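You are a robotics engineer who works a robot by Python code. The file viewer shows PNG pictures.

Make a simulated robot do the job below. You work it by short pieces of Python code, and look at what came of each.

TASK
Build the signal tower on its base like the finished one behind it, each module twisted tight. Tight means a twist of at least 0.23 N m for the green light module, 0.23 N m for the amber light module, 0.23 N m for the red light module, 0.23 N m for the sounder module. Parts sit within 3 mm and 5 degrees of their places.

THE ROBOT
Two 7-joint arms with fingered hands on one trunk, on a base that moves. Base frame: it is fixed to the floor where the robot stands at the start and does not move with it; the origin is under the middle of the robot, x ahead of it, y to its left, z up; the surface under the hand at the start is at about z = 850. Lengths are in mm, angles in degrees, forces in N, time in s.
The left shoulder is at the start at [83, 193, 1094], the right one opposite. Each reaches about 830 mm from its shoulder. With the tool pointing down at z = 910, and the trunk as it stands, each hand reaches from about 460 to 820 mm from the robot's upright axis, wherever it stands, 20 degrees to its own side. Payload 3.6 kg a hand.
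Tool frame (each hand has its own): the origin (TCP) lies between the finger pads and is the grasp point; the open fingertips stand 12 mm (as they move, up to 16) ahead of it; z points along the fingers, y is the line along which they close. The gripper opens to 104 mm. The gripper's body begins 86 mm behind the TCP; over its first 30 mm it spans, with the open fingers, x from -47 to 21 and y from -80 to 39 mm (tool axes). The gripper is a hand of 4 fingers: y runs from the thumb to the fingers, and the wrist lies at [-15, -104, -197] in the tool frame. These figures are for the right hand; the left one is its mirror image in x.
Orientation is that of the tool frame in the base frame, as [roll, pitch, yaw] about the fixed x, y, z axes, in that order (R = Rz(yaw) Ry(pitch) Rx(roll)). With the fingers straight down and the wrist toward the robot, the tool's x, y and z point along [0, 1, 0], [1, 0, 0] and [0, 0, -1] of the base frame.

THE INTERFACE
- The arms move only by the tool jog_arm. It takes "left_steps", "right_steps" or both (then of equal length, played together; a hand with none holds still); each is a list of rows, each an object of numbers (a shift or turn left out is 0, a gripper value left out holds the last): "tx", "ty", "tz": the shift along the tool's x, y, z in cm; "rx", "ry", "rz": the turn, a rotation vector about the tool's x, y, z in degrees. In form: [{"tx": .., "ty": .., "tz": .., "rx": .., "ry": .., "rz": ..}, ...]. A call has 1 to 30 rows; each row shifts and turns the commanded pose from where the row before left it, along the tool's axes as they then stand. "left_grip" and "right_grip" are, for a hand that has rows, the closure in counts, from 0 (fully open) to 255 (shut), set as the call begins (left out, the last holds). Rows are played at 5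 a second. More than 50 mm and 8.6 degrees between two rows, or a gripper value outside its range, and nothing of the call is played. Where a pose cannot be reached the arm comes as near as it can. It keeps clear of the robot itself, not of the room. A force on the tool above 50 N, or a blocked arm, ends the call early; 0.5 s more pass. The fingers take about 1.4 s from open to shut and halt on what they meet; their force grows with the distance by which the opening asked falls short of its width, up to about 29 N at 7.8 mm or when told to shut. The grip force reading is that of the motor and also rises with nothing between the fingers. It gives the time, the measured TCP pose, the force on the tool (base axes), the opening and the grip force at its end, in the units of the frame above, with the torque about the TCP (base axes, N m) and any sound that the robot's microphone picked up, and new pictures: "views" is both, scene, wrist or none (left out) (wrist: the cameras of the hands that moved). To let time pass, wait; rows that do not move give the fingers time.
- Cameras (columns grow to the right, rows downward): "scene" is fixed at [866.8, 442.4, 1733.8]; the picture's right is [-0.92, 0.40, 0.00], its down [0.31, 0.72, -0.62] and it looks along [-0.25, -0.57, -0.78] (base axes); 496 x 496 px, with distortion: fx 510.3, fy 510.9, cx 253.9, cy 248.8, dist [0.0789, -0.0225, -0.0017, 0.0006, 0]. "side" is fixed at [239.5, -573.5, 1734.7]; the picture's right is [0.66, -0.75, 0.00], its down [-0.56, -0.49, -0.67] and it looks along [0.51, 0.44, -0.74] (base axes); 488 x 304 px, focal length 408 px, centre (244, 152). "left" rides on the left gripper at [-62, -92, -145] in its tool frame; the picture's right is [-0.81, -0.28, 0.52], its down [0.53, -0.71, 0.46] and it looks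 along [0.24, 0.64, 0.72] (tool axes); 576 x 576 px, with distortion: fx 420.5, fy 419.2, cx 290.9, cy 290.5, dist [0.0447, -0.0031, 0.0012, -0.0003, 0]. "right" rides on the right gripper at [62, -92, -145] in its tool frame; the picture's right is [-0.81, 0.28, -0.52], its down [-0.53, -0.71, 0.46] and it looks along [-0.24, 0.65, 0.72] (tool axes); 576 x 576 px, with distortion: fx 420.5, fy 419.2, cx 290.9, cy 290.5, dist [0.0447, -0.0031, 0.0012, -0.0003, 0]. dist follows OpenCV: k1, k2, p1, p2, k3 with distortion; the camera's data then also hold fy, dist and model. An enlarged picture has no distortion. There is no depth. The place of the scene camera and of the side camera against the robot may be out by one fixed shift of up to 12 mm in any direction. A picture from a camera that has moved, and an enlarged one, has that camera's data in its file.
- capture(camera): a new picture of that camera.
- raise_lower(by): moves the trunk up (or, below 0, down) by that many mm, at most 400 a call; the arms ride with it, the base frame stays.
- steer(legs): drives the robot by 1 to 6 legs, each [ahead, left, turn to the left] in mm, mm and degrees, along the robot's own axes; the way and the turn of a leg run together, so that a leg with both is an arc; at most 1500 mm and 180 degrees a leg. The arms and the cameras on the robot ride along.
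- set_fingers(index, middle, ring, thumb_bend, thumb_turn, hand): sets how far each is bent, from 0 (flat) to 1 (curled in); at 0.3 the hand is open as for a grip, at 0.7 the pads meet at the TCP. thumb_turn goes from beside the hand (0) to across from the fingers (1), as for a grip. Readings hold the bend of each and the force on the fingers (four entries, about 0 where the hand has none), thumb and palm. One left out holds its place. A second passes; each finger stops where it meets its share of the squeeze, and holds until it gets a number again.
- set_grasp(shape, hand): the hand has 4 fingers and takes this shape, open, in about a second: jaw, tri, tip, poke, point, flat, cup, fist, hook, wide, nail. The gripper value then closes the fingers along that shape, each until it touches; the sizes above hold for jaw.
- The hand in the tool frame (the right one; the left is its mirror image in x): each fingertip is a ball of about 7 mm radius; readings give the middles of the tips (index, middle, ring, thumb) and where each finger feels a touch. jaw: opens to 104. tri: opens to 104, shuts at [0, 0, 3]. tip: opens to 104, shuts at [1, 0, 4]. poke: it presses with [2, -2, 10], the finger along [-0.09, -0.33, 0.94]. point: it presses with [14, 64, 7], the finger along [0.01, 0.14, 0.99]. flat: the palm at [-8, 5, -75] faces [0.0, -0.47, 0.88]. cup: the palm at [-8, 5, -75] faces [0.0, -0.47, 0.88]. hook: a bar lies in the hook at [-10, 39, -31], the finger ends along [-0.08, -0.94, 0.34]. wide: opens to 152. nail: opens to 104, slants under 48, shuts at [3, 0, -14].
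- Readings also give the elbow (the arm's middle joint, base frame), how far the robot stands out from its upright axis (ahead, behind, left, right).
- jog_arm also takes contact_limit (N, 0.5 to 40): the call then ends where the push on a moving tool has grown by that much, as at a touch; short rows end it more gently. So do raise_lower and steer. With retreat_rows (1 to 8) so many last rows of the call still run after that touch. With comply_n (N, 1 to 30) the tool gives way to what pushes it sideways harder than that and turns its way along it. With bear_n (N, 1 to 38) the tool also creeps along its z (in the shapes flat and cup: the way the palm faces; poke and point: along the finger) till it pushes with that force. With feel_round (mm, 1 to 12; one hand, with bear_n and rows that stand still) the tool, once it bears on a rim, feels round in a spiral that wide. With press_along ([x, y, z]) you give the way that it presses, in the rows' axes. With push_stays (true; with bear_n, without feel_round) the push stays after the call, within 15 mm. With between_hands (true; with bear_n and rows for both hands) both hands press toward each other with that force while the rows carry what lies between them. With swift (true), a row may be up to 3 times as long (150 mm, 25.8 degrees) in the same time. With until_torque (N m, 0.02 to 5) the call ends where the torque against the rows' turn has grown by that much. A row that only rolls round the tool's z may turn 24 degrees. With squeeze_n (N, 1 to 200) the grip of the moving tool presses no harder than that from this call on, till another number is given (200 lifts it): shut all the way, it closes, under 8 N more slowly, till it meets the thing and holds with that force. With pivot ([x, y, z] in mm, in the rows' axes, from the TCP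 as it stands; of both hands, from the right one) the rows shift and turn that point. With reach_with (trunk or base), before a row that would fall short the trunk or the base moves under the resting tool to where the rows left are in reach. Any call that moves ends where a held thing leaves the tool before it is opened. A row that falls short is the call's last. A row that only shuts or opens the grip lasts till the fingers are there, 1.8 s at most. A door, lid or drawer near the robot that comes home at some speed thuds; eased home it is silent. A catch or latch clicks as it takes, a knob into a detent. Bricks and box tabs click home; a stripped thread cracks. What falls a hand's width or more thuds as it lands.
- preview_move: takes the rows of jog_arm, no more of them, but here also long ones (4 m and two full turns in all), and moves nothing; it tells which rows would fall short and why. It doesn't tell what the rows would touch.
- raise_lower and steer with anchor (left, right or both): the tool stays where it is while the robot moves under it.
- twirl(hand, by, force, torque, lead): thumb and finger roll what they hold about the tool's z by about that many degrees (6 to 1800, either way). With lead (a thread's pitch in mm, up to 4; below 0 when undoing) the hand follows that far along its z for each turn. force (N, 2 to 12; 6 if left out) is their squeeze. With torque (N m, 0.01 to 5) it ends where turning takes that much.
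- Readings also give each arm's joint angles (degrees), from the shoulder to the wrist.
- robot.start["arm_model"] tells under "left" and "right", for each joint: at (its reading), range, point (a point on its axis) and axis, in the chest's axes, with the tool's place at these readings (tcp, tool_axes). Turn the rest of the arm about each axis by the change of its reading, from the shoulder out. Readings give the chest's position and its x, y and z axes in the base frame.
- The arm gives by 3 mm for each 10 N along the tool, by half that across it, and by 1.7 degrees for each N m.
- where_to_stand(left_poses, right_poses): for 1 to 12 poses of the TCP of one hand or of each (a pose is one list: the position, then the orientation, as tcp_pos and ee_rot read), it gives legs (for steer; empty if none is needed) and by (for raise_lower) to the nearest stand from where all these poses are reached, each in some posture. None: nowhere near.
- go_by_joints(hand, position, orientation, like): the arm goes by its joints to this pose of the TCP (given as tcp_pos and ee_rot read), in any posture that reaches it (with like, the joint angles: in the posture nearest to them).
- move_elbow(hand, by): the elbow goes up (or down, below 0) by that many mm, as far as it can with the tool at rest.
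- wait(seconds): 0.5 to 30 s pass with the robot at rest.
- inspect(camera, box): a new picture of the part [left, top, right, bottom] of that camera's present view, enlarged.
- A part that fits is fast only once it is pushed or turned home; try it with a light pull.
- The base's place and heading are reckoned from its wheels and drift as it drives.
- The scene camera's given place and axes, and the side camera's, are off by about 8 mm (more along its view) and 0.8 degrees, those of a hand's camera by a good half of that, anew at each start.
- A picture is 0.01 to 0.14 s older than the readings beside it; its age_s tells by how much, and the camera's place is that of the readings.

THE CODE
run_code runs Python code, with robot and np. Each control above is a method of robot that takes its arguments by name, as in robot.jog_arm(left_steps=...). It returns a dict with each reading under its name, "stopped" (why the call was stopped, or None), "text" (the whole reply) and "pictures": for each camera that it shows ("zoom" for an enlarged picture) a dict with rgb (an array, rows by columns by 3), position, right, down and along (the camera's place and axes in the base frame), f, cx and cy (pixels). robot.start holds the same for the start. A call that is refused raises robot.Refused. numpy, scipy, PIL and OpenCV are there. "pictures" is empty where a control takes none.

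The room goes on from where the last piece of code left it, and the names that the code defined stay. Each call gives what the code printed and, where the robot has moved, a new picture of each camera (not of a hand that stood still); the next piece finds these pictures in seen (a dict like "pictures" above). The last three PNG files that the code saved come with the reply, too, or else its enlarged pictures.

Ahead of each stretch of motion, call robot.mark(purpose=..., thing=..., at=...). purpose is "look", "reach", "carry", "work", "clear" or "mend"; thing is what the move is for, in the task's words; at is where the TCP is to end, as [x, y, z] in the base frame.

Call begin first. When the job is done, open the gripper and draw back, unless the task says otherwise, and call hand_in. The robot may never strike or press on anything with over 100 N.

Request:
begin()

```text
The code runs in /workdir/runs/start0.
t: 0.0
left_tcp_pos: [533.3, 103.5, 1154.9]
left_ee_rot: [-179.9, 0.0, 90.1]
left_contact_force: [0.0, -0.2, 0.5]
left_torque: [0.01, 0.04, -0.04]
left_finger_gap: 103.8
left_grasp_force: 0.0
left_shape: jaw
left_bend: [0.3, 0.3, 0.3, 0.3, 0.97]
left_finger forces: [0.0, 0.0, 0.1, 0.0, 0.0, 0.1]
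left_fingertips: [[-5.5, 57.1, 3.1], [11.5, 58.6, 4.2], [27.5, 60.0, 0.6], [-0.7, -59.1, 2.4]]
left_joint angles: [132.7, 28.9, -52.0, 98.2, 67.7, -115.2, 56.1]
left_elbow: [361.3, 323.2, 1160.7]
right_tcp_pos: [438.4, -384.5, 1168.1]
right_ee_rot: [-180.0, -0.1, 90.0]
right_contact_force: [0.8, 0.6, 0.1]
right_torque: [-0.03, -0.01, 0.03]
right_finger_gap: 103.4
right_grasp_force: 0.1
right_shape: jaw
right_bend: [0.3, 0.3, 0.3, 0.3, 0.97]
right_finger forces: [0.0, 0.1, 0.0, 0.0, 0.0, 0.0]
right_fingertips: [[6.2, 58.2, 3.2], [-10.5, 59.5, 3.3], [-27.0, 59.4, -0.8], [0.4, -59.4, 1.7]]
right_joint angles: [41.7, 113.4, 24.1, 101.8, 109.1, -80.0, 20.5]
right_elbow: [89.1, -474.9, 1232.7]
trunk travel left (down, up): [-325.0, 211.0]
robot x, y, heading: [-1.3, -2.5, 0.1]
stands out: [608.0, 279.0, 400.0, 547.0]
chest position: [66.5, -0.5, 1105.3]
chest axes: [[0.8388, 0.0, -0.5444], [0.0, 1.0, 0.0], [0.5444, 0.0, 0.8388]]
at 0 s; pictures: scene, right, left, side
```

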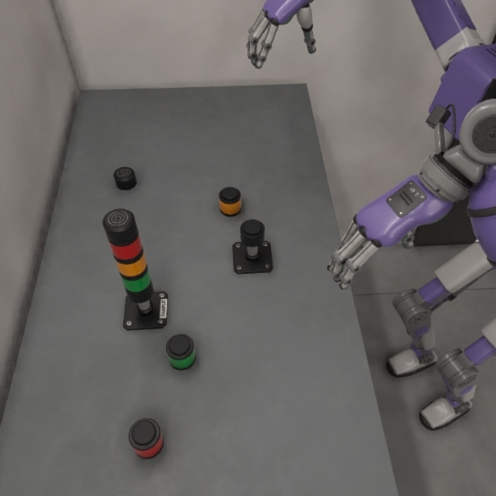

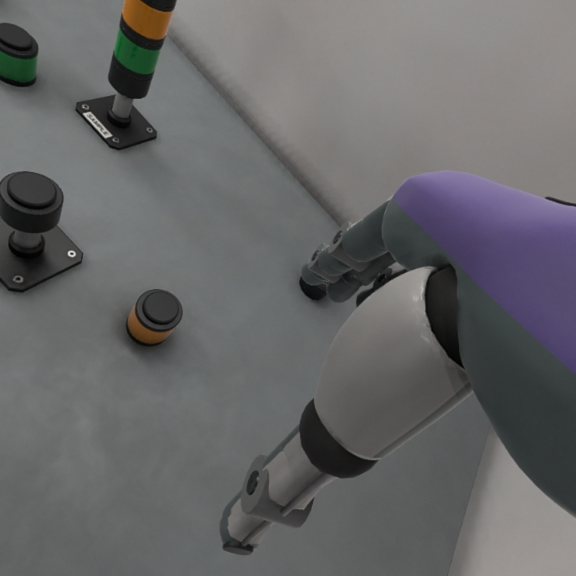

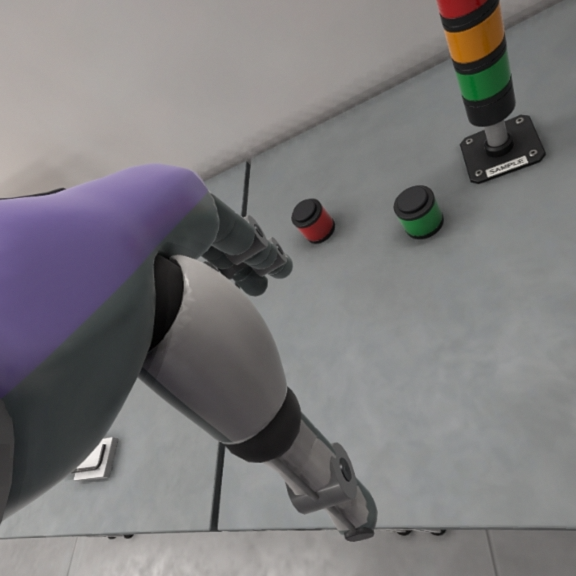

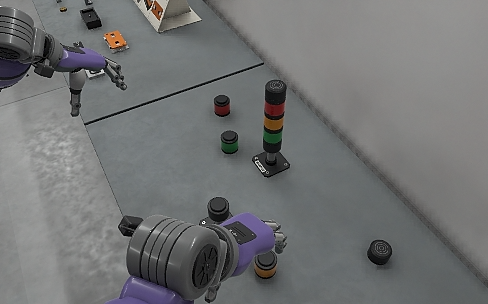

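```python
import numpy as np, cv2
from PIL import Image
print(robot.start.keys())
for k,v in robot.start['pictures'].items():
    print(k,{a:(b if a!='rgb' else b.shape) for a,b in v.items()})
print(robot.start['arm_model'])
r=robot.inspect(camera='scene',box=[90,195,190,345]); Image.fromarray(r['pictures']['zoom']['rgb']).save('a.png')
print({a:(b if a!='rgb' else b.shape) for a,b in r['pictures']['zoom'].items()})
r=robot.inspect(camera='scene',box=[200,175,290,285]); Image.fromarray(r['pictures']['zoom']['rgb']).save('b.png')
r=robot.inspect(camera='right',box=[0,150,200,360]); Image.fromarray(r['pictures']['zoom']['rgb']).save('c.png')
```

```text
dict_keys(['stopped', 'text', 't', 'left_tcp_pos', 'left_ee_rot', 'left_contact_force', 'left_torque', 'left_finger_gap', 'left_grasp_force', 'left_shape', 'left_bend', 'left_finger forces', 'left_fingertips', 'left_joint angles', 'left_elbow', 'right_tcp_pos', 'right_ee_rot', 'right_contact_force', 'right_torque', 'right_finger_gap', 'right_grasp_force', 'right_shape', 'right_bend', 'right_finger forces', 'right_fingertips', 'right_joint angles', 'right_elbow', 'trunk travel left (down, up)', 'robot x, y, heading', 'stands out', 'chest position', 'chest axes', 'pictures', 'arm_model'])
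scene {'position': array([ 866.8,  442.4, 1733.8]), 'right': array([-0.9182,  0.3962,  0.    ]), 'down': array([ 0.3099,  0.7182, -0.623 ]), 'along': array([-0.2468, -0.572 , -0.7822]), 'f': 510.3, 'cx': 253.9, 'cy': 248.8, 'fy': 510.9, 'dist': array([ 0.0789, -0.0225, -0.0017,  0.0006,  0.    ]), 'model': 'radial', 'age_s': 0.09, 'rgb': (496, 496, 3)}
right {'position': array([ 348.3, -320.8, 1314.4]), 'right': array([ 0.2747, -0.8102,  0.5179]), 'down': array([-0.7126, -0.5331, -0.4561]), 'along': array([ 0.6455, -0.2437, -0.7238]), 'f': 420.5, 'cx': 290.9, 'cy': 290.5, 'fy': 419.2, 'dist': array([ 0.0447, -0.0031,  0.0012, -0.0003,  0.    ]), 'model': 'radial', 'age_s': 0.093, 'rgb': (576, 576, 3)}
left {'position': array([ 440.9,   39. , 1300.2]), 'right': array([-0.2744, -0.8107, -0.5172]), 'down': array([-0.7138,  0.5321, -0.4553]), 'along': array([ 0.6444,  0.2443, -0.7247]), 'f': 420.5, 'cx': 290.9, 'cy': 290.5, 'fy': 419.2, 'dist': array([ 0.0447, -0.0031,  0.0012, -0.0003,  0.    ]), 'model': 'radial', 'age_s': 0.082, 'rgb': (576, 576, 3)}
side {'position': array([ 239.5, -573.5, 1734.7]), 'right': array([ 0.6566, -0.7542,  0.    ]), 'down': array([-0.5598, -0.4874, -0.6702]), 'along': array([ 0.5055,  0.4401, -0.7422]), 'f': 407.8, 'cx': 244.0, 'cy': 152.0, 'age_s': 0.092, 'rgb': (304, 488, 3)}
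{'left': {'at': [132.7, 28.9, -52.0, 98.16, 67.67, -115.17, 56.14], 'range': [[-66.0, 170.0], [-23.0, 147.0], [-147.0, 147.0], [2.0, 144.0], [-164.0, 164.0], [-115.0, 115.0], [-172.0, 172.0]], 'point': [[20.0, 124.6, 0.0], [20.0, 192.6, 0.0], [80.2, 237.8, 55.6], [216.7, 323.3, 206.0], [213.7, 265.1, 283.1], [169.2, 118.0, 404.4], [220.8, 117.9, 385.6]], 'axis': [[0.0, -1.0, 0.0], [-0.6782, 0.0, 0.7349], [-0.6434, -0.4833, -0.5938], [0.7531, -0.539, -0.3772], [0.2276, 0.7514, -0.6193], [-0.2849, -0.5568, -0.7803], [-0.9396, 0.0009, 0.3424]], 'slides': [False, False, False, False, False, False, False], 'tcp': [364.1, 102.8, 295.8], 'tool_axes': [[0.0009, 1.0, 0.0001], [0.8389, -0.0008, 0.5443], [0.5443, -0.0005, -0.8389]]}, 'right': {'at': [41.69, 113.43, 24.08, 101.78, 109.07, -80.02, 20.55], 'range': [[-66.0, 170.0], [-23.0, 147.0], [-147.0, 147.0], [2.0, 144.0], [-164.0, 164.0], [-115.0, 115.0], [-172.0, 172.0]], 'point': [[20.0, -124.6, 0.0], [20.0, -192.6, 0.0], [-4.8, -278.5, 27.8], [-49.9, -474.1, 118.5], [-10.8, -467.5, 206.7], [82.7, -399.7, 364.8], [134.4, -399.7, 346.0]], 'axis': [[0.0, -1.0, 0.0], [-0.7468, 0.0, -0.6651], [-0.2645, -0.9175, 0.297], [-0.8618, 0.3631, 0.3542], [0.4777, 0.3461, 0.8074], [0.1203, -0.9362, 0.3302], [0.9399, 0.0003, -0.3416]], 'slides': [False, False, False, False, False, False, False], 'tcp': [277.8, -384.6, 256.4], 'tool_axes': [[-0.0005, 1.0, -0.0003], [0.8384, 0.0006, 0.545], [0.545, 0.0, -0.8384]]}}
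{'position': array([ 866.8,  442.4, 1733.8]), 'right': array([-0.9182,  0.3962,  0.    ]), 'down': array([ 0.3099,  0.7182, -0.623 ]), 'along': array([-0.2468, -0.572 , -0.7822]), 'f': 1693.6, 'cx': 623.6, 'cy': 177.9, 'age_s': 0.09, 'rgb': (496, 496, 3)}
at 0 s; pictures: a.png, b.png, c.png
```

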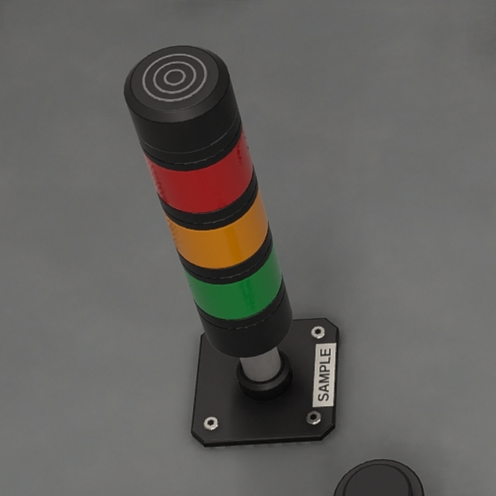

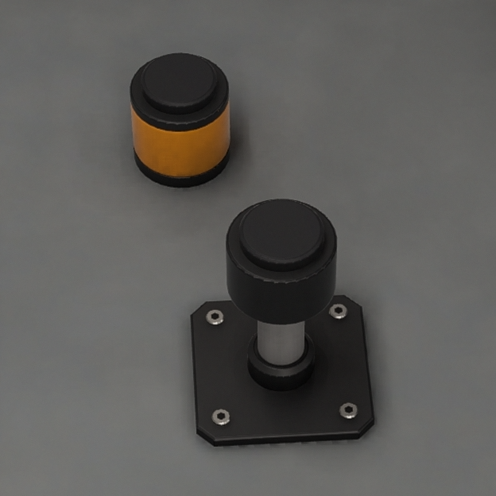

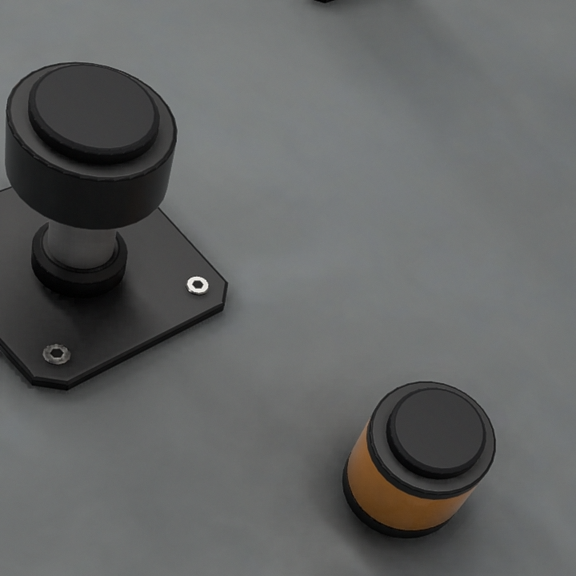

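```python
Z={}
def zoom(cam,box,name=None):
    r=robot.inspect(camera=cam,box=box); p=r['pictures']['zoom']
    if name: Z[name]=p
    return p
def mont(ps,fn,scale=1.0,gamma=0.7):
    ims=[]
    H=max(p['rgb'].shape[0] for p in ps)
    for p in ps:
        a=p['rgb']; a=(255*(a/255.)**gamma).astype(np.uint8)
        b=np.zeros((H,a.shape[1],3),np.uint8); b[:a.shape[0]]=a; ims.append(b)
    m=np.hstack(ims)
    if scale!=1: m=cv2.resize(m,None,fx=scale,fy=scale,interpolation=cv2.INTER_CUBIC)
    Image.fromarray(m).save(fn)
a=zoom('scene',[140,310,222,392],'s_green'); b=zoom('scene',[105,397,187,479],'s_red'); c=zoom('scene',[85,138,167,220],'s_snd')
mont([a,b,c],'a.png')
a=zoom('left',[370,165,466,261],'l_green'); b=zoom('left',[265,172,361,268],'l_red'); c=zoom('left',[400,0,576,190],'l_sample')
mont([a,b,c],'b.png')
a=zoom('side',[180,180,260,240],'d_base'); b=zoom('side',[340,225,420,280],'d_snd'); c=zoom('side',[190,70,320,185],'d_sample')
mont([a,b,c],'c.png')
```

```text
at 0 s; pictures: a.png, b.png, c.png
```

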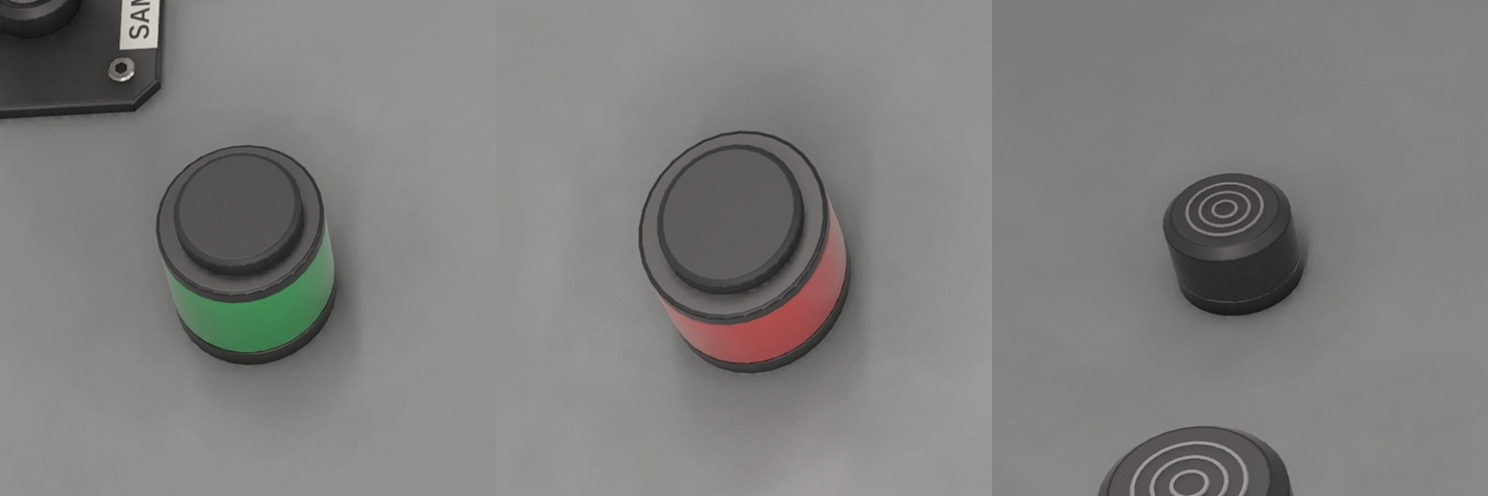

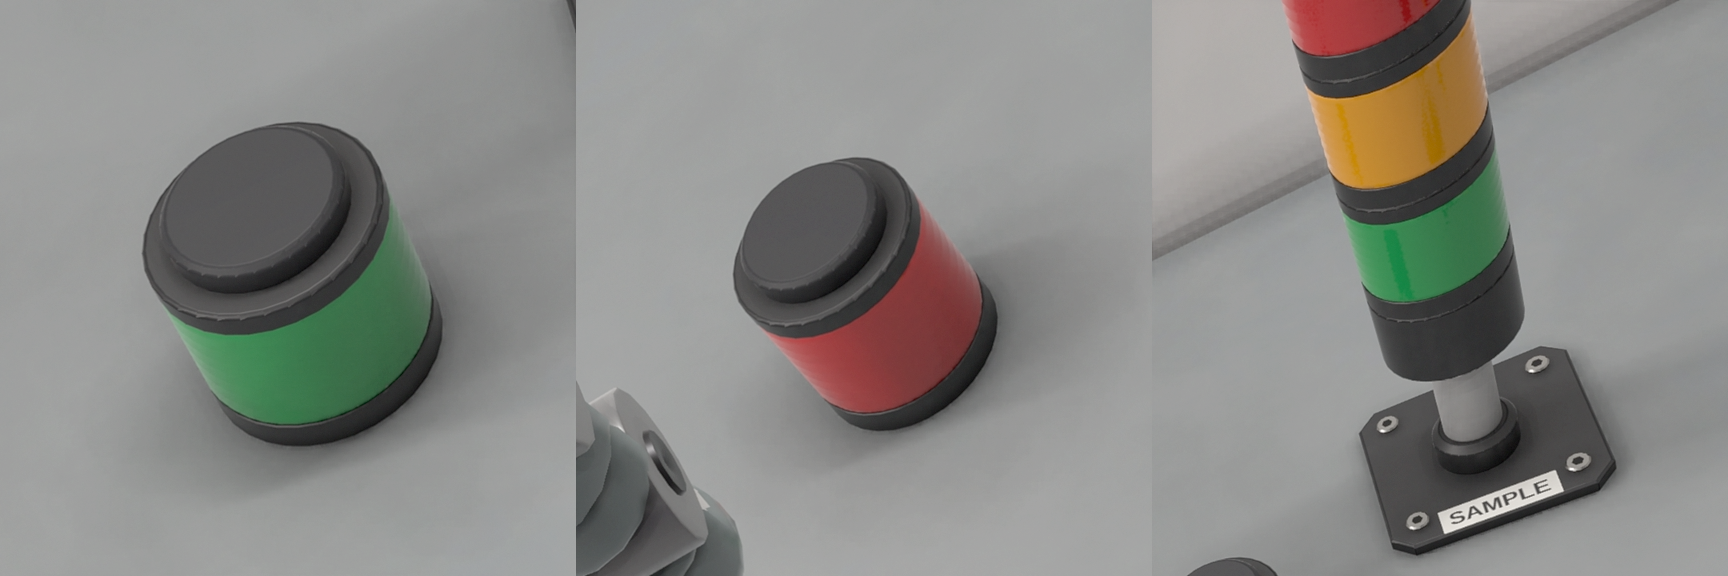

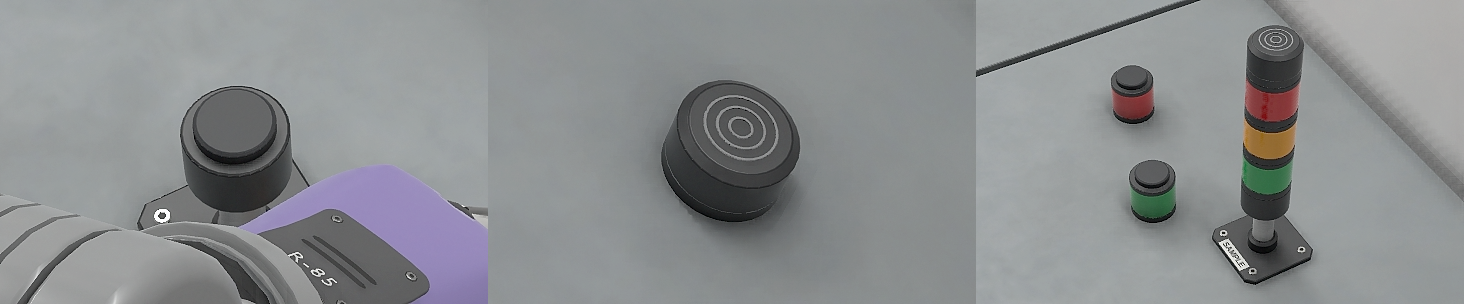

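```python
from scipy.optimize import least_squares
from scipy.spatial.transform import Rotation as Rot
def proj(p,X):
    X=np.atleast_2d(X).astype(float)-p['position']
    x=X@p['right'];y=X@p['down'];z=X@p['along']
    x=x/z;y=y/z
    if 'dist' in p and p['dist'] is not None:
        k1,k2,p1,p2,k3=p['dist'];r2=x*x+y*y;g=1+k1*r2+k2*r2*r2+k3*r2**3
        x,y=x*g+2*p1*x*y+p2*(r2+2*x*x), y*g+p1*(r2+2*y*y)+2*p2*x*y
    return np.c_[p['f']*x+p['cx'],p.get('fy',p['f'])*y+p['cy']]
def ray(p,u,v):
    K=np.array([[p['f'],0,p['cx']],[0,p.get('fy',p['f']),p['cy']],[0,0,1.]])
    d=p.get('dist',None)
    x,y=cv2.undistortPoints(np.array([[[u,v]]],float),K,d if d is not None else np.zeros(5))[0,0]
    w=p['along']+x*p['right']+y*p['down'];return w/np.linalg.norm(w)
def onz(p,u,v,z):
    w=ray(p,u,v);return p['position']+w*(z-p['position'][2])/w[2]
def tri(obs):
    A=np.zeros((3,3));b=np.zeros(3)
    for p,u,v in obs:
        w=ray(p,u,v);M=np.eye(3)-np.outer(w,w);A+=M;b+=M@p['position']
    X=np.linalg.solve(A,b)
    return X.round(1),[round(float(np.linalg.norm(np.cross(X-p['position'],ray(p,u,v)))),1) for p,u,v in obs]
S=robot.start['pictures']
zoom('scene',[200,175,290,285],'s_base'); zoom('right',[0,150,200,360],'r_base'); zoom('scene',[90,195,190,345],'s_sample')
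print('green',tri([(Z['s_green'],238,206),(Z['l_green'],250,197),(Z['d_sample'],1153-976,171)]))
print('red',tri([(Z['s_red'],730-496,212),(Z['l_red'],807-576,222),(Z['d_sample'],1132-976,76)]))
print('amber',tri([(Z['s_base'],181,80),(Z['r_base'],437,430)]))
print('base',tri([(Z['s_base'],281,231),(Z['r_base'],95,106),(Z['d_base'],235,122)]))
print('snd',tri([(Z['s_snd'],1225-992,208),(Z['d_snd'],741-488,127)]))
print('sample',tri([(Z['s_sample'],174,77),(Z['d_sample'],1276-976,39)]))
for nm,z,uv in [('green','l_green',(250,197)),('green','s_green',(238,206)),('green','d_sample',(177,171)),('base','r_base',(95,106)),('base','s_base',(281,231)),('base','d_base',(235,122))]:
    print(nm,z,onz(Z[z],*uv,905 if nm=='green' else 950).round(1))
a=zoom('right',[60,0,200,160],'r_sample'); b=zoom('right',[0,10,90,100],'r_green'); c=zoom('right',[110,270,206,366],'r_amber')
mont([a,b,c],'a.png')
```

```text
green (array([816.3, -13.5, 909.1]), [0.7, 6.6, 7.2])
red (array([916.7, 110.9, 907.3]), [1.3, 5.8, 6.8])
amber (array([ 590.5, -328.9,  908.4]), [2.0, 2.0])
base (array([ 602.7, -176.7,  959.8]), [0.8, 4.1, 3.8])
snd (array([ 794.5, -506.9,  894.2]), [1.0, 1.0])
sample (array([ 851.4, -136.8, 1136.8]), [2.5, 2.5])
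green l_green [811.1 -14.3 905. ]
green s_green [815.4 -15.7 905. ]
green d_sample [828.  -7. 905.]
base r_base [ 604.7 -173.6  950. ]
base s_base [ 599.3 -185.6  950. ]
base d_base [ 611.6 -170.1  950. ]
at 0 s; pictures: a.png
```

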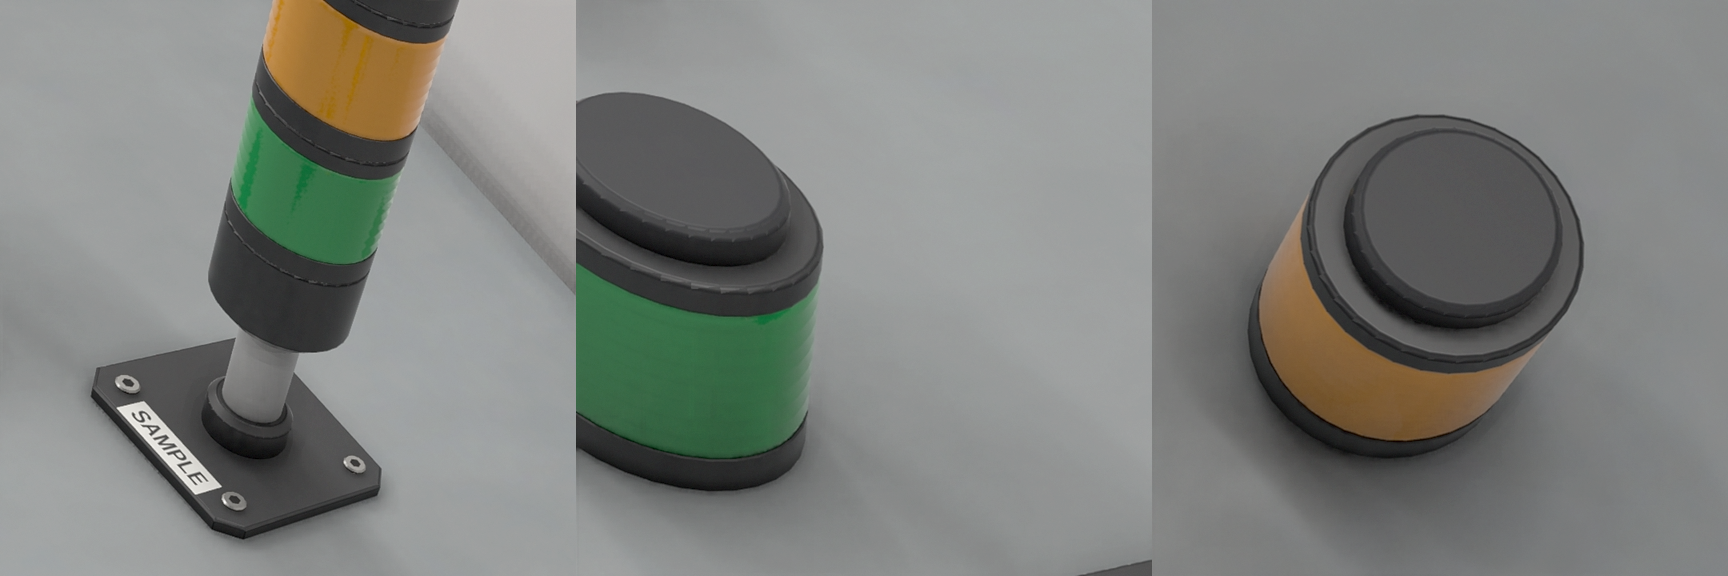

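```python
obs={
'green':[('s_green',238,206),('l_green',250,197),('d_sample',177,171)],
'red':[('s_red',234,212),('l_red',231,222),('d_sample',156,76)],
'amber':[('s_base',181,80),('r_base',437,430),('r_amber',1458-1152,216)],
'base':[('s_base',281,231),('r_base',95,106),('d_base',235,122)],
'snd':[('s_snd',233,208),('d_snd',253,127)],
'sample':[('s_sample',174,77),('d_sample',300,39)],
'A':[('r_sample',127,383),('l_sample',265,520),('s_sample',313,417),('d_sample',247,233)],
'B':[('r_sample',234,500),('l_sample',426,460),('s_sample',318,331),('d_sample',277,271)],
'C':[('r_sample',354,463),('l_sample',385,363),('d_sample',325,249)],
'D':[('l_sample',235,424),('s_sample',211,423)],
'b1':[('s_base',215,317),('r_base',197,285)],
'b2':[('s_base',338,311),('r_base',56,353)],
'b3':[('s_base',348,410),('d_base',162,215)],
}
cams='srld'
def adj(p,c):
    q=dict(p);R=Rot.from_rotvec(np.radians(c[3:])).as_matrix()
    q['position']=p['position']+c[:3]
    for k in('right','down','along'):q[k]=R@p[k]
    return q
names=list(obs)
X0=np.array([tri([(Z[z],u,v) for z,u,v in obs[n]])[0] for n in names])
def res(x):
    C=x[:24].reshape(4,6);P=x[24:].reshape(-1,3);r=[]
    for n,X in zip(names,P):
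        for z,u,v in obs[n]:
            r+=list((proj(adj(Z[z],C[cams.index(z[0])]),X)[0]-[u,v])/1.5)
    for i,c in enumerate(cams):
        s=1 if c in 'sd' else 0.55
        r+=list(C[i,:3]/(7*s if c in'sd' else 2.7))+list(C[i,3:]/(0.5*s))
    zs=[P[names.index(n),2] for n in['A','B','C','D','b1','b2','b3']]
    r+=list((np.array(zs)-np.mean(zs))/0.2)
    zs=[P[names.index(n),2] for n in['green','red','amber']]
    r+=list((np.array(zs)-np.mean(zs))/0.2)
    return np.array(r)
sol=least_squares(res,np.r_[np.zeros(24),X0.ravel()])
C=sol.x[:24].reshape(4,6);P=dict(zip(names,sol.x[24:].reshape(-1,3)))
print(C.round(2),sol.cost)
cov=np.linalg.inv(sol.jac.T@sol.jac);sd=np.sqrt(np.diag(cov))[24:].reshape(-1,3)
for n,s in zip(names,sd):print(n,P[n].round(1),s.round(1))
def circ(c,r,z,n=90):
    t=np.linspace(0,2*np.pi,n);return np.c_[c[0]+r*np.cos(t),c[1]+r*np.sin(t),np.full(n,z)]
def over(p,circles,gamma=0.7):
    a=(255*(p['rgb']/255.)**gamma).astype(np.uint8).copy()
    for c,r,z in circles:
        for u,v in proj(p,circ(c,r,z,60)): cv2.circle(a,(int(round(u)),int(round(v))),1,(255,255,0),-1)
    q=dict(p);q['rgb']=a;return q
def A(z):return adj(Z[z],C[cams.index(z[0])])
def modc(c):return [(c,18,c[2]),(c,19.5,c[2]-8),(c,25,c[2]-8),(c,25,c[2]-58)]
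mont([over(A('l_green'),modc(P['green'])),over(A('r_amber'),modc(P['amber'])),over(A('r_base'),modc(P['base']))],'a.png',gamma=1)
```

```text
[[-0.44 -2.32  0.76  0.32 -0.09 -0.14]
 [-0.02 -1.1  -0.99  0.12  0.   -0.04]
 [ 0.36  1.38  1.56  0.01 -0.15  0.07]
 [-1.8   0.41 -4.55 -0.15  0.17  0.14]] 5.297648578057145
green [815.3 -12.8 904.6] [3.4 2.5 4. ]
red [915.6 112.4 904.6] [4.  2.9 4. ]
amber [ 591.2 -327.9  904.6] [2.5 2.7 4. ]
base [ 601.1 -176.4  954.8] [2.5 2.3 3.7]
snd [ 792.2 -507.6  886. ] [3.6 3.6 4.5]
sample [ 848.6 -137.5 1130.2] [3.4 2.7 3.1]
A [ 831.4 -100.3  857.9] [3.6 2.6 4.3]
B [ 811.3 -157.1  857.9] [3.5 2.6 4.3]
C [ 868.1 -177.1  857.9] [3.8 2.7 4.3]
D [ 888.1 -120.2  857.9] [3.9 2.7 4.3]
b1 [ 619.5 -215.6  857.9] [2.6 2.5 4.3]
b2 [ 563.1 -195.1  857.9] [2.4 2.4 4.3]
b3 [ 583.2 -138.4  857.9] [2.5 2.4 4.3]
at 0 s; pictures: a.png
```

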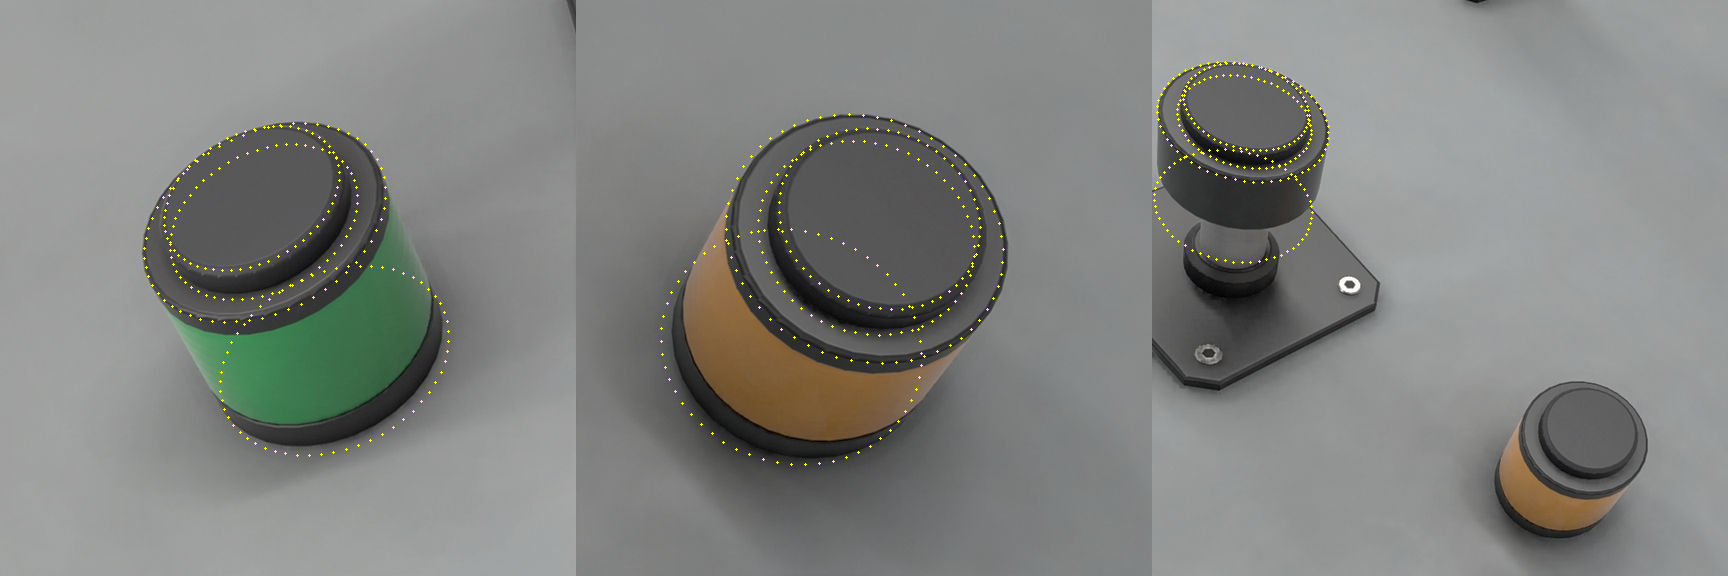

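```python
sc=adj(S['scene'],C[0])
for uv in[(307,84),(352,290),(398,495),(80,90),(0,430)]:print(uv,onz(sc,*uv,850).round(0))
def pose(x,y,z,d=0):return [x,y,z,180,0,90+d]
B=P['base']
def ws(**k):
    r=robot.where_to_stand(**k);print(r['text'])
    return r
ws(left_poses=[pose(815,-13,880,-15)])
ws(left_poses=[pose(916,112,880,0)])
ws(right_poses=[pose(792,-508,872,-25)])
ws(right_poses=[pose(591,-328,880,0)])
ws(right_poses=[pose(815,-13,880,20)])
ws(right_poses=[pose(916,112,880,25)])
r=ws(left_poses=[pose(815,-13,880,-15),pose(916,112,880,0),pose(601,-176,980,-10),pose(601,-176,980,-70),pose(601,-176,1100,-20),pose(601,-176,1075,-70)],
   right_poses=[pose(792,-508,872,-25),pose(591,-328,880,0),pose(601,-176,1030,40),pose(601,-176,1030,-20),pose(601,-176,1140,40),pose(601,-176,1115,-20)])
print({k:v for k,v in r.items() if k!='text'})
```

```text
(307, 84) [ 203. -697.  850.]
(352, 290) [446. -18. 850.]
(398, 495) [577. 345. 850.]
(80, 90) [ 815. -925.  850.]
(0, 430) [1138.  -11.  850.]
legs: [[150.0, -75.0, 0.0]]
by: -100.0
legs: [[300.0, 0.0, 0.0]]
by: 0.0
legs: [[150.0, -150.0, 0.0]]
by: 0.0
legs: []
by: 0.0
legs: [[150.0, 75.0, 0.0]]
by: -100.0
legs: [[300.0, 75.0, 0.0]]
by: 0.0
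legs: [[225.0, 0.0, 0.0], [0.0, 0.0, -15.0]]
by: 0.0
{'stopped': None, 'legs': [[225.0, 0.0, 0.0], [0.0, 0.0, -15.0]], 'by': 0.0, 'pictures': {}}
at 0 s; pictures: scene, side
```

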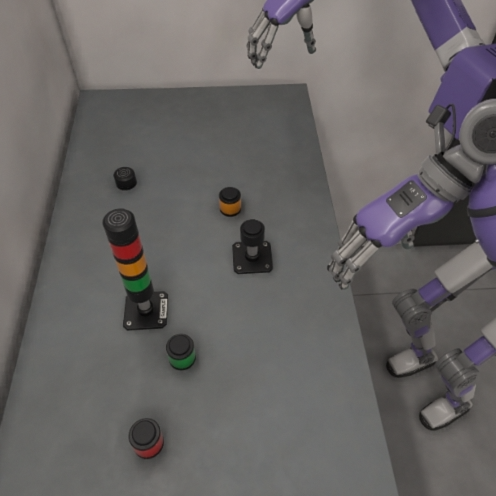

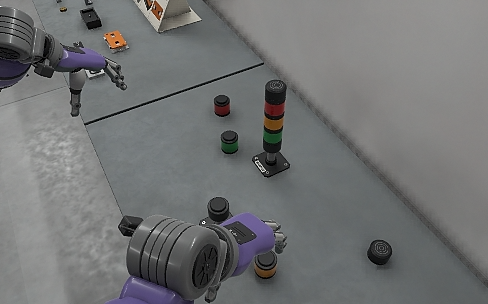

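```python
AM=robot.start['arm_model']
def rotm(a,t):
    a=np.asarray(a,float);a=a/np.linalg.norm(a);K=np.array([[0,-a[2],a[1]],[a[2],0,-a[0]],[-a[1],a[0],0]])
    return np.eye(3)+np.sin(t)*K+(1-np.cos(t))*K@K
def fk(h,q,full=False):
    m=AM[h];R=np.eye(3);t=np.zeros(3);pts=[];ax=[]
    for i in range(7):
        p=np.array(m['point'][i]);pts.append(R@p+t);ax.append(R@np.array(m['axis'][i]))
        Ri=rotm(m['axis'][i],np.radians(q[i]-m['at'][i]))
        t=R@(p-Ri@p)+t;R=R@Ri
    X=R@np.array(m['tcp'])+t;T=R@np.array(m['tool_axes']).T
    return (X,T,np.array(pts),np.array(ax)) if full else (X,T)
ch0=np.array(robot.start['chest position']);cR0=np.array(robot.start['chest axes']).T
for h in('left','right'):
    X,T,pts,ax=fk(h,AM[h]['at'],True);print(ch0+cR0@X,(cR0@T).round(2));print((pts@cR0.T+ch0).round(0))
def Rz(d):return rotm([0,0,1],np.radians(d))
def Rt(d):return Rot.from_euler('xyz',[180,0,90+d],degrees=True).as_matrix()
def ik(h,Xc,Tc,q0,it=60):
    rg=np.array(AM[h]['range']);lo,hi=rg[:,0]+2,rg[:,1]-2;q=np.clip(np.array(q0,float),lo,hi)
    for k in range(it):
        X,T,pts,ax=fk(h,q,True)
        e=np.r_[(Xc-X)/300,Rot.from_matrix(Tc@T.T).as_rotvec()]
        if np.linalg.norm(e)<1e-3:return q,True
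        J=np.vstack([np.cross(ax,X-pts).T/300,ax.T])
        w=np.ones(7)
        for _ in range(3):
            Jw=J*w;dq=Jw.T@np.linalg.solve(Jw@Jw.T+1e-3*np.eye(6),e)
            bad=((q<=lo+1e-6)&(dq<0))|((q>=hi-1e-6)&(dq>0))
            if not bad.any():break
            w[bad]=0
        dq=np.degrees(dq);dq*=min(1,15/max(1e-9,np.abs(dq).max()))
        q=np.clip(q+dq,lo,hi)
    return q,False
def tochest(stand,X,T,dz=0):
    R=Rz(stand[2]);c=R@(ch0+[0,0,dz])+[stand[0],stand[1],0];Rc=R@cR0
    return Rc.T@(np.array(X)-c),Rc.T@T
seeds={'left':[[90,40,-40,80,70,-70,30],[60,80,0,80,100,-70,20],AM['left']['at']],'right':[[90,40,-40,80,70,-70,30],AM['right']['at'],[60,80,0,80,100,-70,20]]}
def yawrange(h,stand,X,dz=0,ds=range(-120,121,15)):
    s=''
    for d in ds:
        Xc,Tc=tochest(stand,X,Rt(d),dz);ok=False
        for q0 in seeds[h]:
            q,ok=ik(h,Xc,Tc,q0,40)
            if ok:break
        s+=('0' if d==0 else '#') if ok else ('|' if d==0 else '.')
    return s
tg=[('left','green',[815,-13,880]),('left','red',[916,112,880]),('left','t1',[601,-176,980]),('left','t3',[601,-176,1090]),('right','amber',[591,-328,880]),('right','snd',[792,-508,872]),('right','t2',[601,-176,1030]),('right','t4',[601,-176,1130])]
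for stand in[(225,0,-15),(170,-60,-20),(200,40,-20)]:
    print(stand)
    for h,n,X in tg:print('  ',h,n.ljust(6),yawrange(h,stand,X))
for uv in[(392,368),(424,420)]:print('toe',onz(sc,*uv,30).round(0))
```

```text
[ 532.9406  102.3    1155.201 ] [[ 0.  1. -0.]
 [ 1. -0. -0.]
 [-0. -0. -1.]]
[[  83.  124. 1094.]
 [  83.  192. 1094.]
 [ 164.  237. 1108.]
 [ 360.  323. 1160.]
 [ 400.  265. 1226.]
 [ 429.  118. 1352.]
 [ 462.  117. 1309.]]
[ 439.1028 -385.1    1169.134 ] [[-0.  1.  0.]
 [ 1.  0.  0.]
 [ 0.  0. -1.]]
[[  83. -125. 1094.]
 [  83. -193. 1094.]
 [  78. -279. 1131.]
 [  89. -475. 1232.]
 [ 170. -468. 1285.]
 [ 334. -400. 1366.]
 [ 368. -400. 1322.]]
(225, 0, -15)
   left green  ########0########
   left red    ..######0#######.
   left t1     ########0#####...
   left t3     ########0###.....
   right amber  .#######0########
   right snd    .#######0##......
   right t2     .#######0########
   right t4     .....###0########
(170, -60, -20)
   left green  ########0########
   left red    ...#####0######..
   left t1     ########0#####...
   left t3     ########0###.....
   right amber  ########0########
   right snd    ...#####0#.......
   right t2     ########0########
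   right t4     ....####0########
(200, 40, -20)
   left green  ########0########
   left red    ..######0######..
   left t1     ########0######..
   left t3     ########0###.....
   right amber  ########0########
   right snd    ...#####0........
   right t2     ########0########
   right t4     ....####0########
toe [ 95. -99.  30.]
toe [101.  99.  30.]
at 0 s; pictures: none, as the robot has not moved
```

```python
a=zoom('scene',[340,200,496,440],'s_legs'); b=zoom('left',[0,400,576,576],'l_edge')
mont([a,b],'a.png')
def ony(p,u,v,y):
    w=ray(p,u,v);return p['position']+w*(y-p['position'][1])/w[1]
for uv,y in[((410,305),-100),((394,300),-100),((455,368),100),((437,365),100),((390,368),-100),((422,418),100)]:print(uv,ony(sc,*uv,y).round(0))
lf=adj(S['left'],C[2])
for uv in[(10,537),(215,530),(570,527)]:print(onz(lf,*uv,850).round(0))
```

```text
(410, 305) [ 145. -100.  480.]
(394, 300) [ 215. -100.  551.]
(455, 368) [134. 100. 454.]
(437, 365) [220. 100. 543.]
(390, 368) [ 103. -100.   34.]
(422, 418) [123. 100.  75.]
[732. 788. 850.]
[591. 390. 850.]
[469.  45. 850.]
at 0 s; pictures: a.png
```

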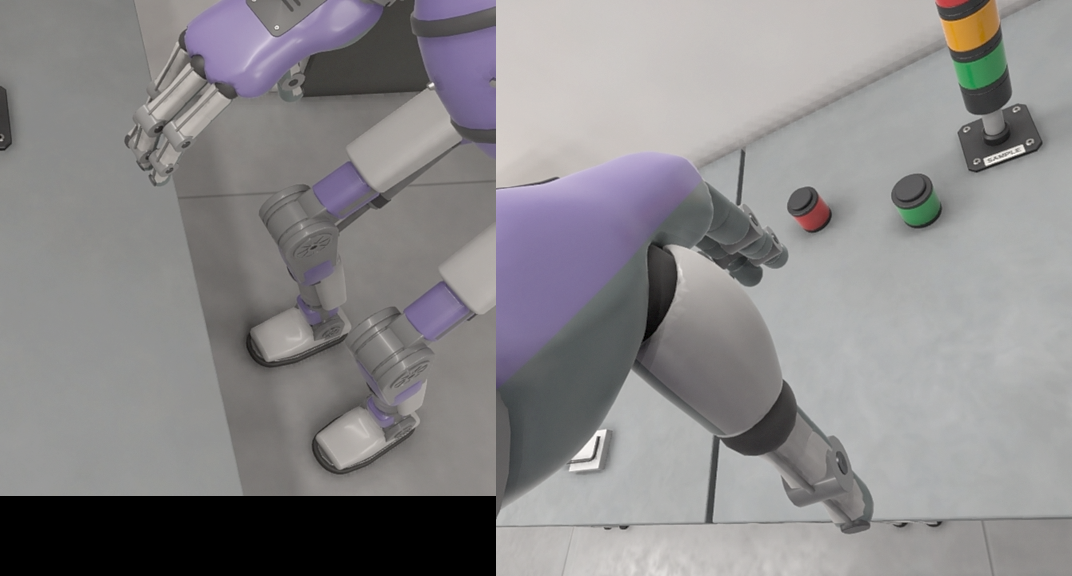

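```python
stand=(168,-45,-19.7)
for h,n,X in tg:print('  ',h,n.ljust(6),yawrange(h,stand,X))
def show(r,hs=('left','right')):
    print('t',r['t'],'stopped:',r['stopped'])
    for h in hs:
        print(' ',h,{k[len(h)+1:]:(np.round(v,2).tolist() if not isinstance(v,(str,dict)) and v is not None else v) for k,v in r.items() if k.startswith(h+'_')})
robot.mark(purpose='reach',thing='green light module',at=[815,-13,880])
r=robot.steer(legs=[[174,-13,-19.7]])
print(r['text']);last=r
```

```text
left green  ########0########
   left red    ...#####0######..
   left t1     ########0######..
   left t3     ########0###.....
   right amber  ########0########
   right snd    ...#####0#.......
   right t2     ########0########
   right t4     ....####0########
t: 1.8
left_tcp_pos: [706.8, -133.6, 1155.8]
left_ee_rot: [-180.0, 0.0, 69.5]
left_contact_force: [-0.4, -0.4, 0.9]
left_torque: [-0.03, -0.01, -0.01]
left_finger_gap: 103.8
left_grasp_force: 0.1
left_shape: jaw
left_bend: [0.3, 0.3, 0.3, 0.3, 0.97]
left_finger forces: [0.1, 0.1, 0.0, 0.1, 0.0, 0.1]
left_fingertips: [[-5.5, 57.1, 3.1], [11.5, 58.6, 4.2], [27.5, 60.0, 0.6], [-0.7, -59.1, 2.4]]
left_joint angles: [132.7, 28.9, -52.0, 98.2, 67.7, -115.2, 56.2]
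left_elbow: [621.0, 132.1, 1160.5]
right_tcp_pos: [447.6, -556.4, 1167.9]
right_ee_rot: [180.0, 0.0, 69.5]
right_contact_force: [-0.2, -0.5, 0.6]
right_torque: [-0.01, -0.03, 0.05]
right_finger_gap: 103.4
right_grasp_force: 0.1
right_shape: jaw
right_bend: [0.3, 0.3, 0.3, 0.3, 0.97]
right_finger forces: [0.0, 0.0, 0.1, 0.0, 0.0, 0.0]
right_fingertips: [[6.2, 58.2, 3.2], [-10.5, 59.5, 3.3], [-27.0, 59.4, -0.8], [0.4, -59.4, 1.7]]
right_joint angles: [41.7, 113.4, 24.1, 101.8, 109.1, -80.0, 20.5]
right_elbow: [88.8, -519.1, 1230.2]
trunk travel left (down, up): [-325.0, 211.0]
robot x, y, heading: [171.6, -45.2, -20.3]
stands out: [609.0, 279.0, 400.0, 547.0]
chest position: [232.0, -66.6, 1104.9]
chest axes: [[0.7858, -0.2928, -0.5447], [0.3492, 0.9371, 0.0001], [0.5104, -0.1903, 0.8386]]
at 2 s; pictures: scene, right, left, side
```

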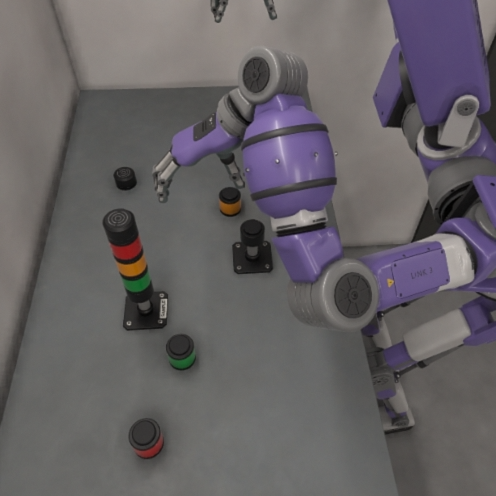

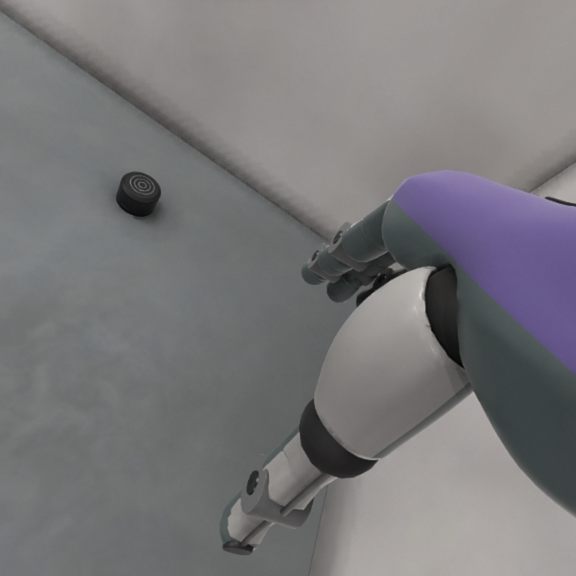

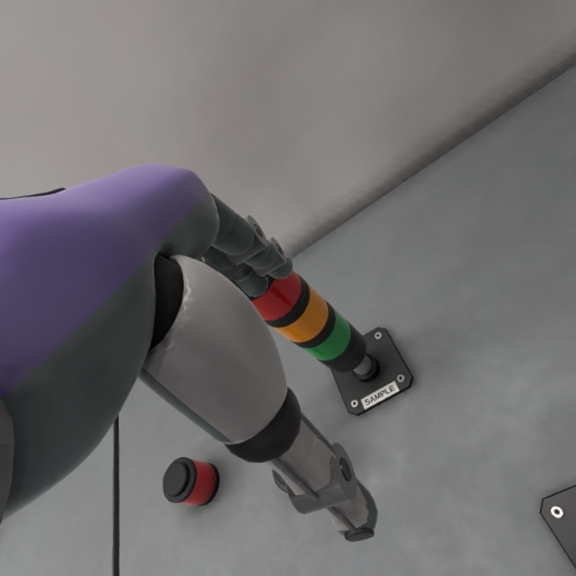

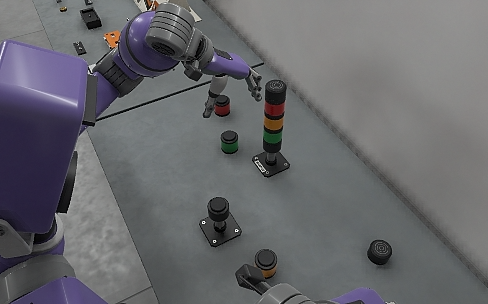

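```python
LOG=[]   # hand camera pictures with their readings
def cur(h,r=None):
    r=r or last
    return np.array(r[h+'_tcp_pos'],float),Rot.from_euler('xyz',r[h+'_ee_rot'],degrees=True).as_matrix()
def yaw(h,r=None):
    return (float((r or last)[h+'_ee_rot'][2])-90+180)%360-180
def bez(pts,n,ease=True):
    pts=np.array(pts,float);t=np.linspace(0,1,400);Q=np.repeat(pts[None],400,0)
    while Q.shape[1]>1:Q=Q[:,:-1]*(1-t)[:,None,None]+Q[:,1:]*t[:,None,None]
    Q=Q[:,0];s=np.r_[0,np.cumsum(np.linalg.norm(np.diff(Q,axis=0),axis=1))];s/=max(s[-1],1e-9)
    u=np.arange(1,n+1)/n
    if ease:u=0.45*u+0.55*(3*u**2-2*u**3)
    return np.array([np.interp(u,s,Q[:,i]) for i in range(3)]).T,u
def path(h,pts,R1,n,start=None,ease=True):
    X,R=start or cur(h);Q,u=bez([X]+list(pts),n,ease)
    w=Rot.from_matrix(R.T@R1).as_rotvec()
    return [(q,R@Rot.from_rotvec(w*a).as_matrix()) for q,a in zip(Q,u)]
def rows(h,poses,start=None):
    X,R=start or cur(h);out=[]
    for X1,R1 in poses:
        d=R.T@(X1-X)/10;w=Rot.from_matrix(R.T@R1).as_rotvec(degrees=True)
        out.append(dict(zip(['tx','ty','tz','rx','ry','rz'],[round(float(a),4) for a in np.r_[d,w]])));X,R=X1,R1
    return out
def handpts(h):
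    s=1 if h=='right' else -1
    g=[[s*x,y,z] for x in(-47,-12,24) for y in(-68,-35,0,35,74) for z in(11,-40,-85)]
    g+=[[s*x,y,z] for x in(-55,25) for y in(-110,-40,35) for z in(-129,)]
    g+=[[s*(62+a),-92+b,-145+c] for a in(-20,20) for b in(-20,20) for c in(-20,20)]
    return np.array(g,float)
def clear(h,poses,obst):
    out={}
    for nm,(c,rad,top) in obst.items():
        m=1e9
        for X,R in poses:
            W=handpts(h)@R.T+X;dr=np.maximum(np.linalg.norm(W[:,:2]-c[:2],axis=1)-rad,0);dz=np.maximum(W[:,2]-top,0)
            m=min(m,np.hypot(dr,dz).min())
        out[nm]=round(float(m))
    return out
def do(f,**k):
    global last
    r=f(**k);last=r
    txt=r['text'].split('\n');hs=[h for h in('left','right') if h+'_steps' in k or k.get('hand')==h] or ['left','right']
    skip=[h for h in('left','right') if h not in hs]
    print('\n'.join(l for l in txt if not any(l.startswith(s+'_') for s in skip) and not l.startswith(('stands out','chest axes','robot x'))))
    return r
# drift check with the new hand pictures
for n in['A','B','C','red','b1']:print(n,proj(adj(seen['left'],C[2]*0),P[n]).round(1))
print('snd',proj(seen['right'],P['snd']).round(1))
zoom('left',[320,315,430,425],'l2_sample');zoom('left',[150,440,236,526],'l2_red');zoom('right',[96,150,182,236],'r2_snd');zoom('left',[490,470,576,556],'l2_base')
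mont([Z['l2_sample'],Z['l2_red'],Z['l2_base']],'a.png');mont([Z['r2_snd']],'b.png')
pl=path('left',[[700,20,1130],[815,-13,1060],[815,-13,965]],Rt(0),11)
print(clear('left',pl,{'sample':(P['sample'],25,1131)}))
rw=rows('left',pl);pv=robot.preview_move(left_steps=rw);print(pv['text'])
```

```text
A [[346.9 406. ]]
B [[392.6 379.8]]
C [[369.9 337.5]]
red [[166.6 483.4]]
b1 [[622.4 482.3]]
snd [[135.9 178. ]]
{'sample': 45}
every row is in reach
left fingertips at the last pose, as now bent (base frame): [[871.0, -18.0, 961.0], [872.0, -1.0, 960.0], [873.0, 16.0, 964.0], [754.0, -12.0, 962.0]]
at 2 s; pictures: scene, side, a.png, b.png
```

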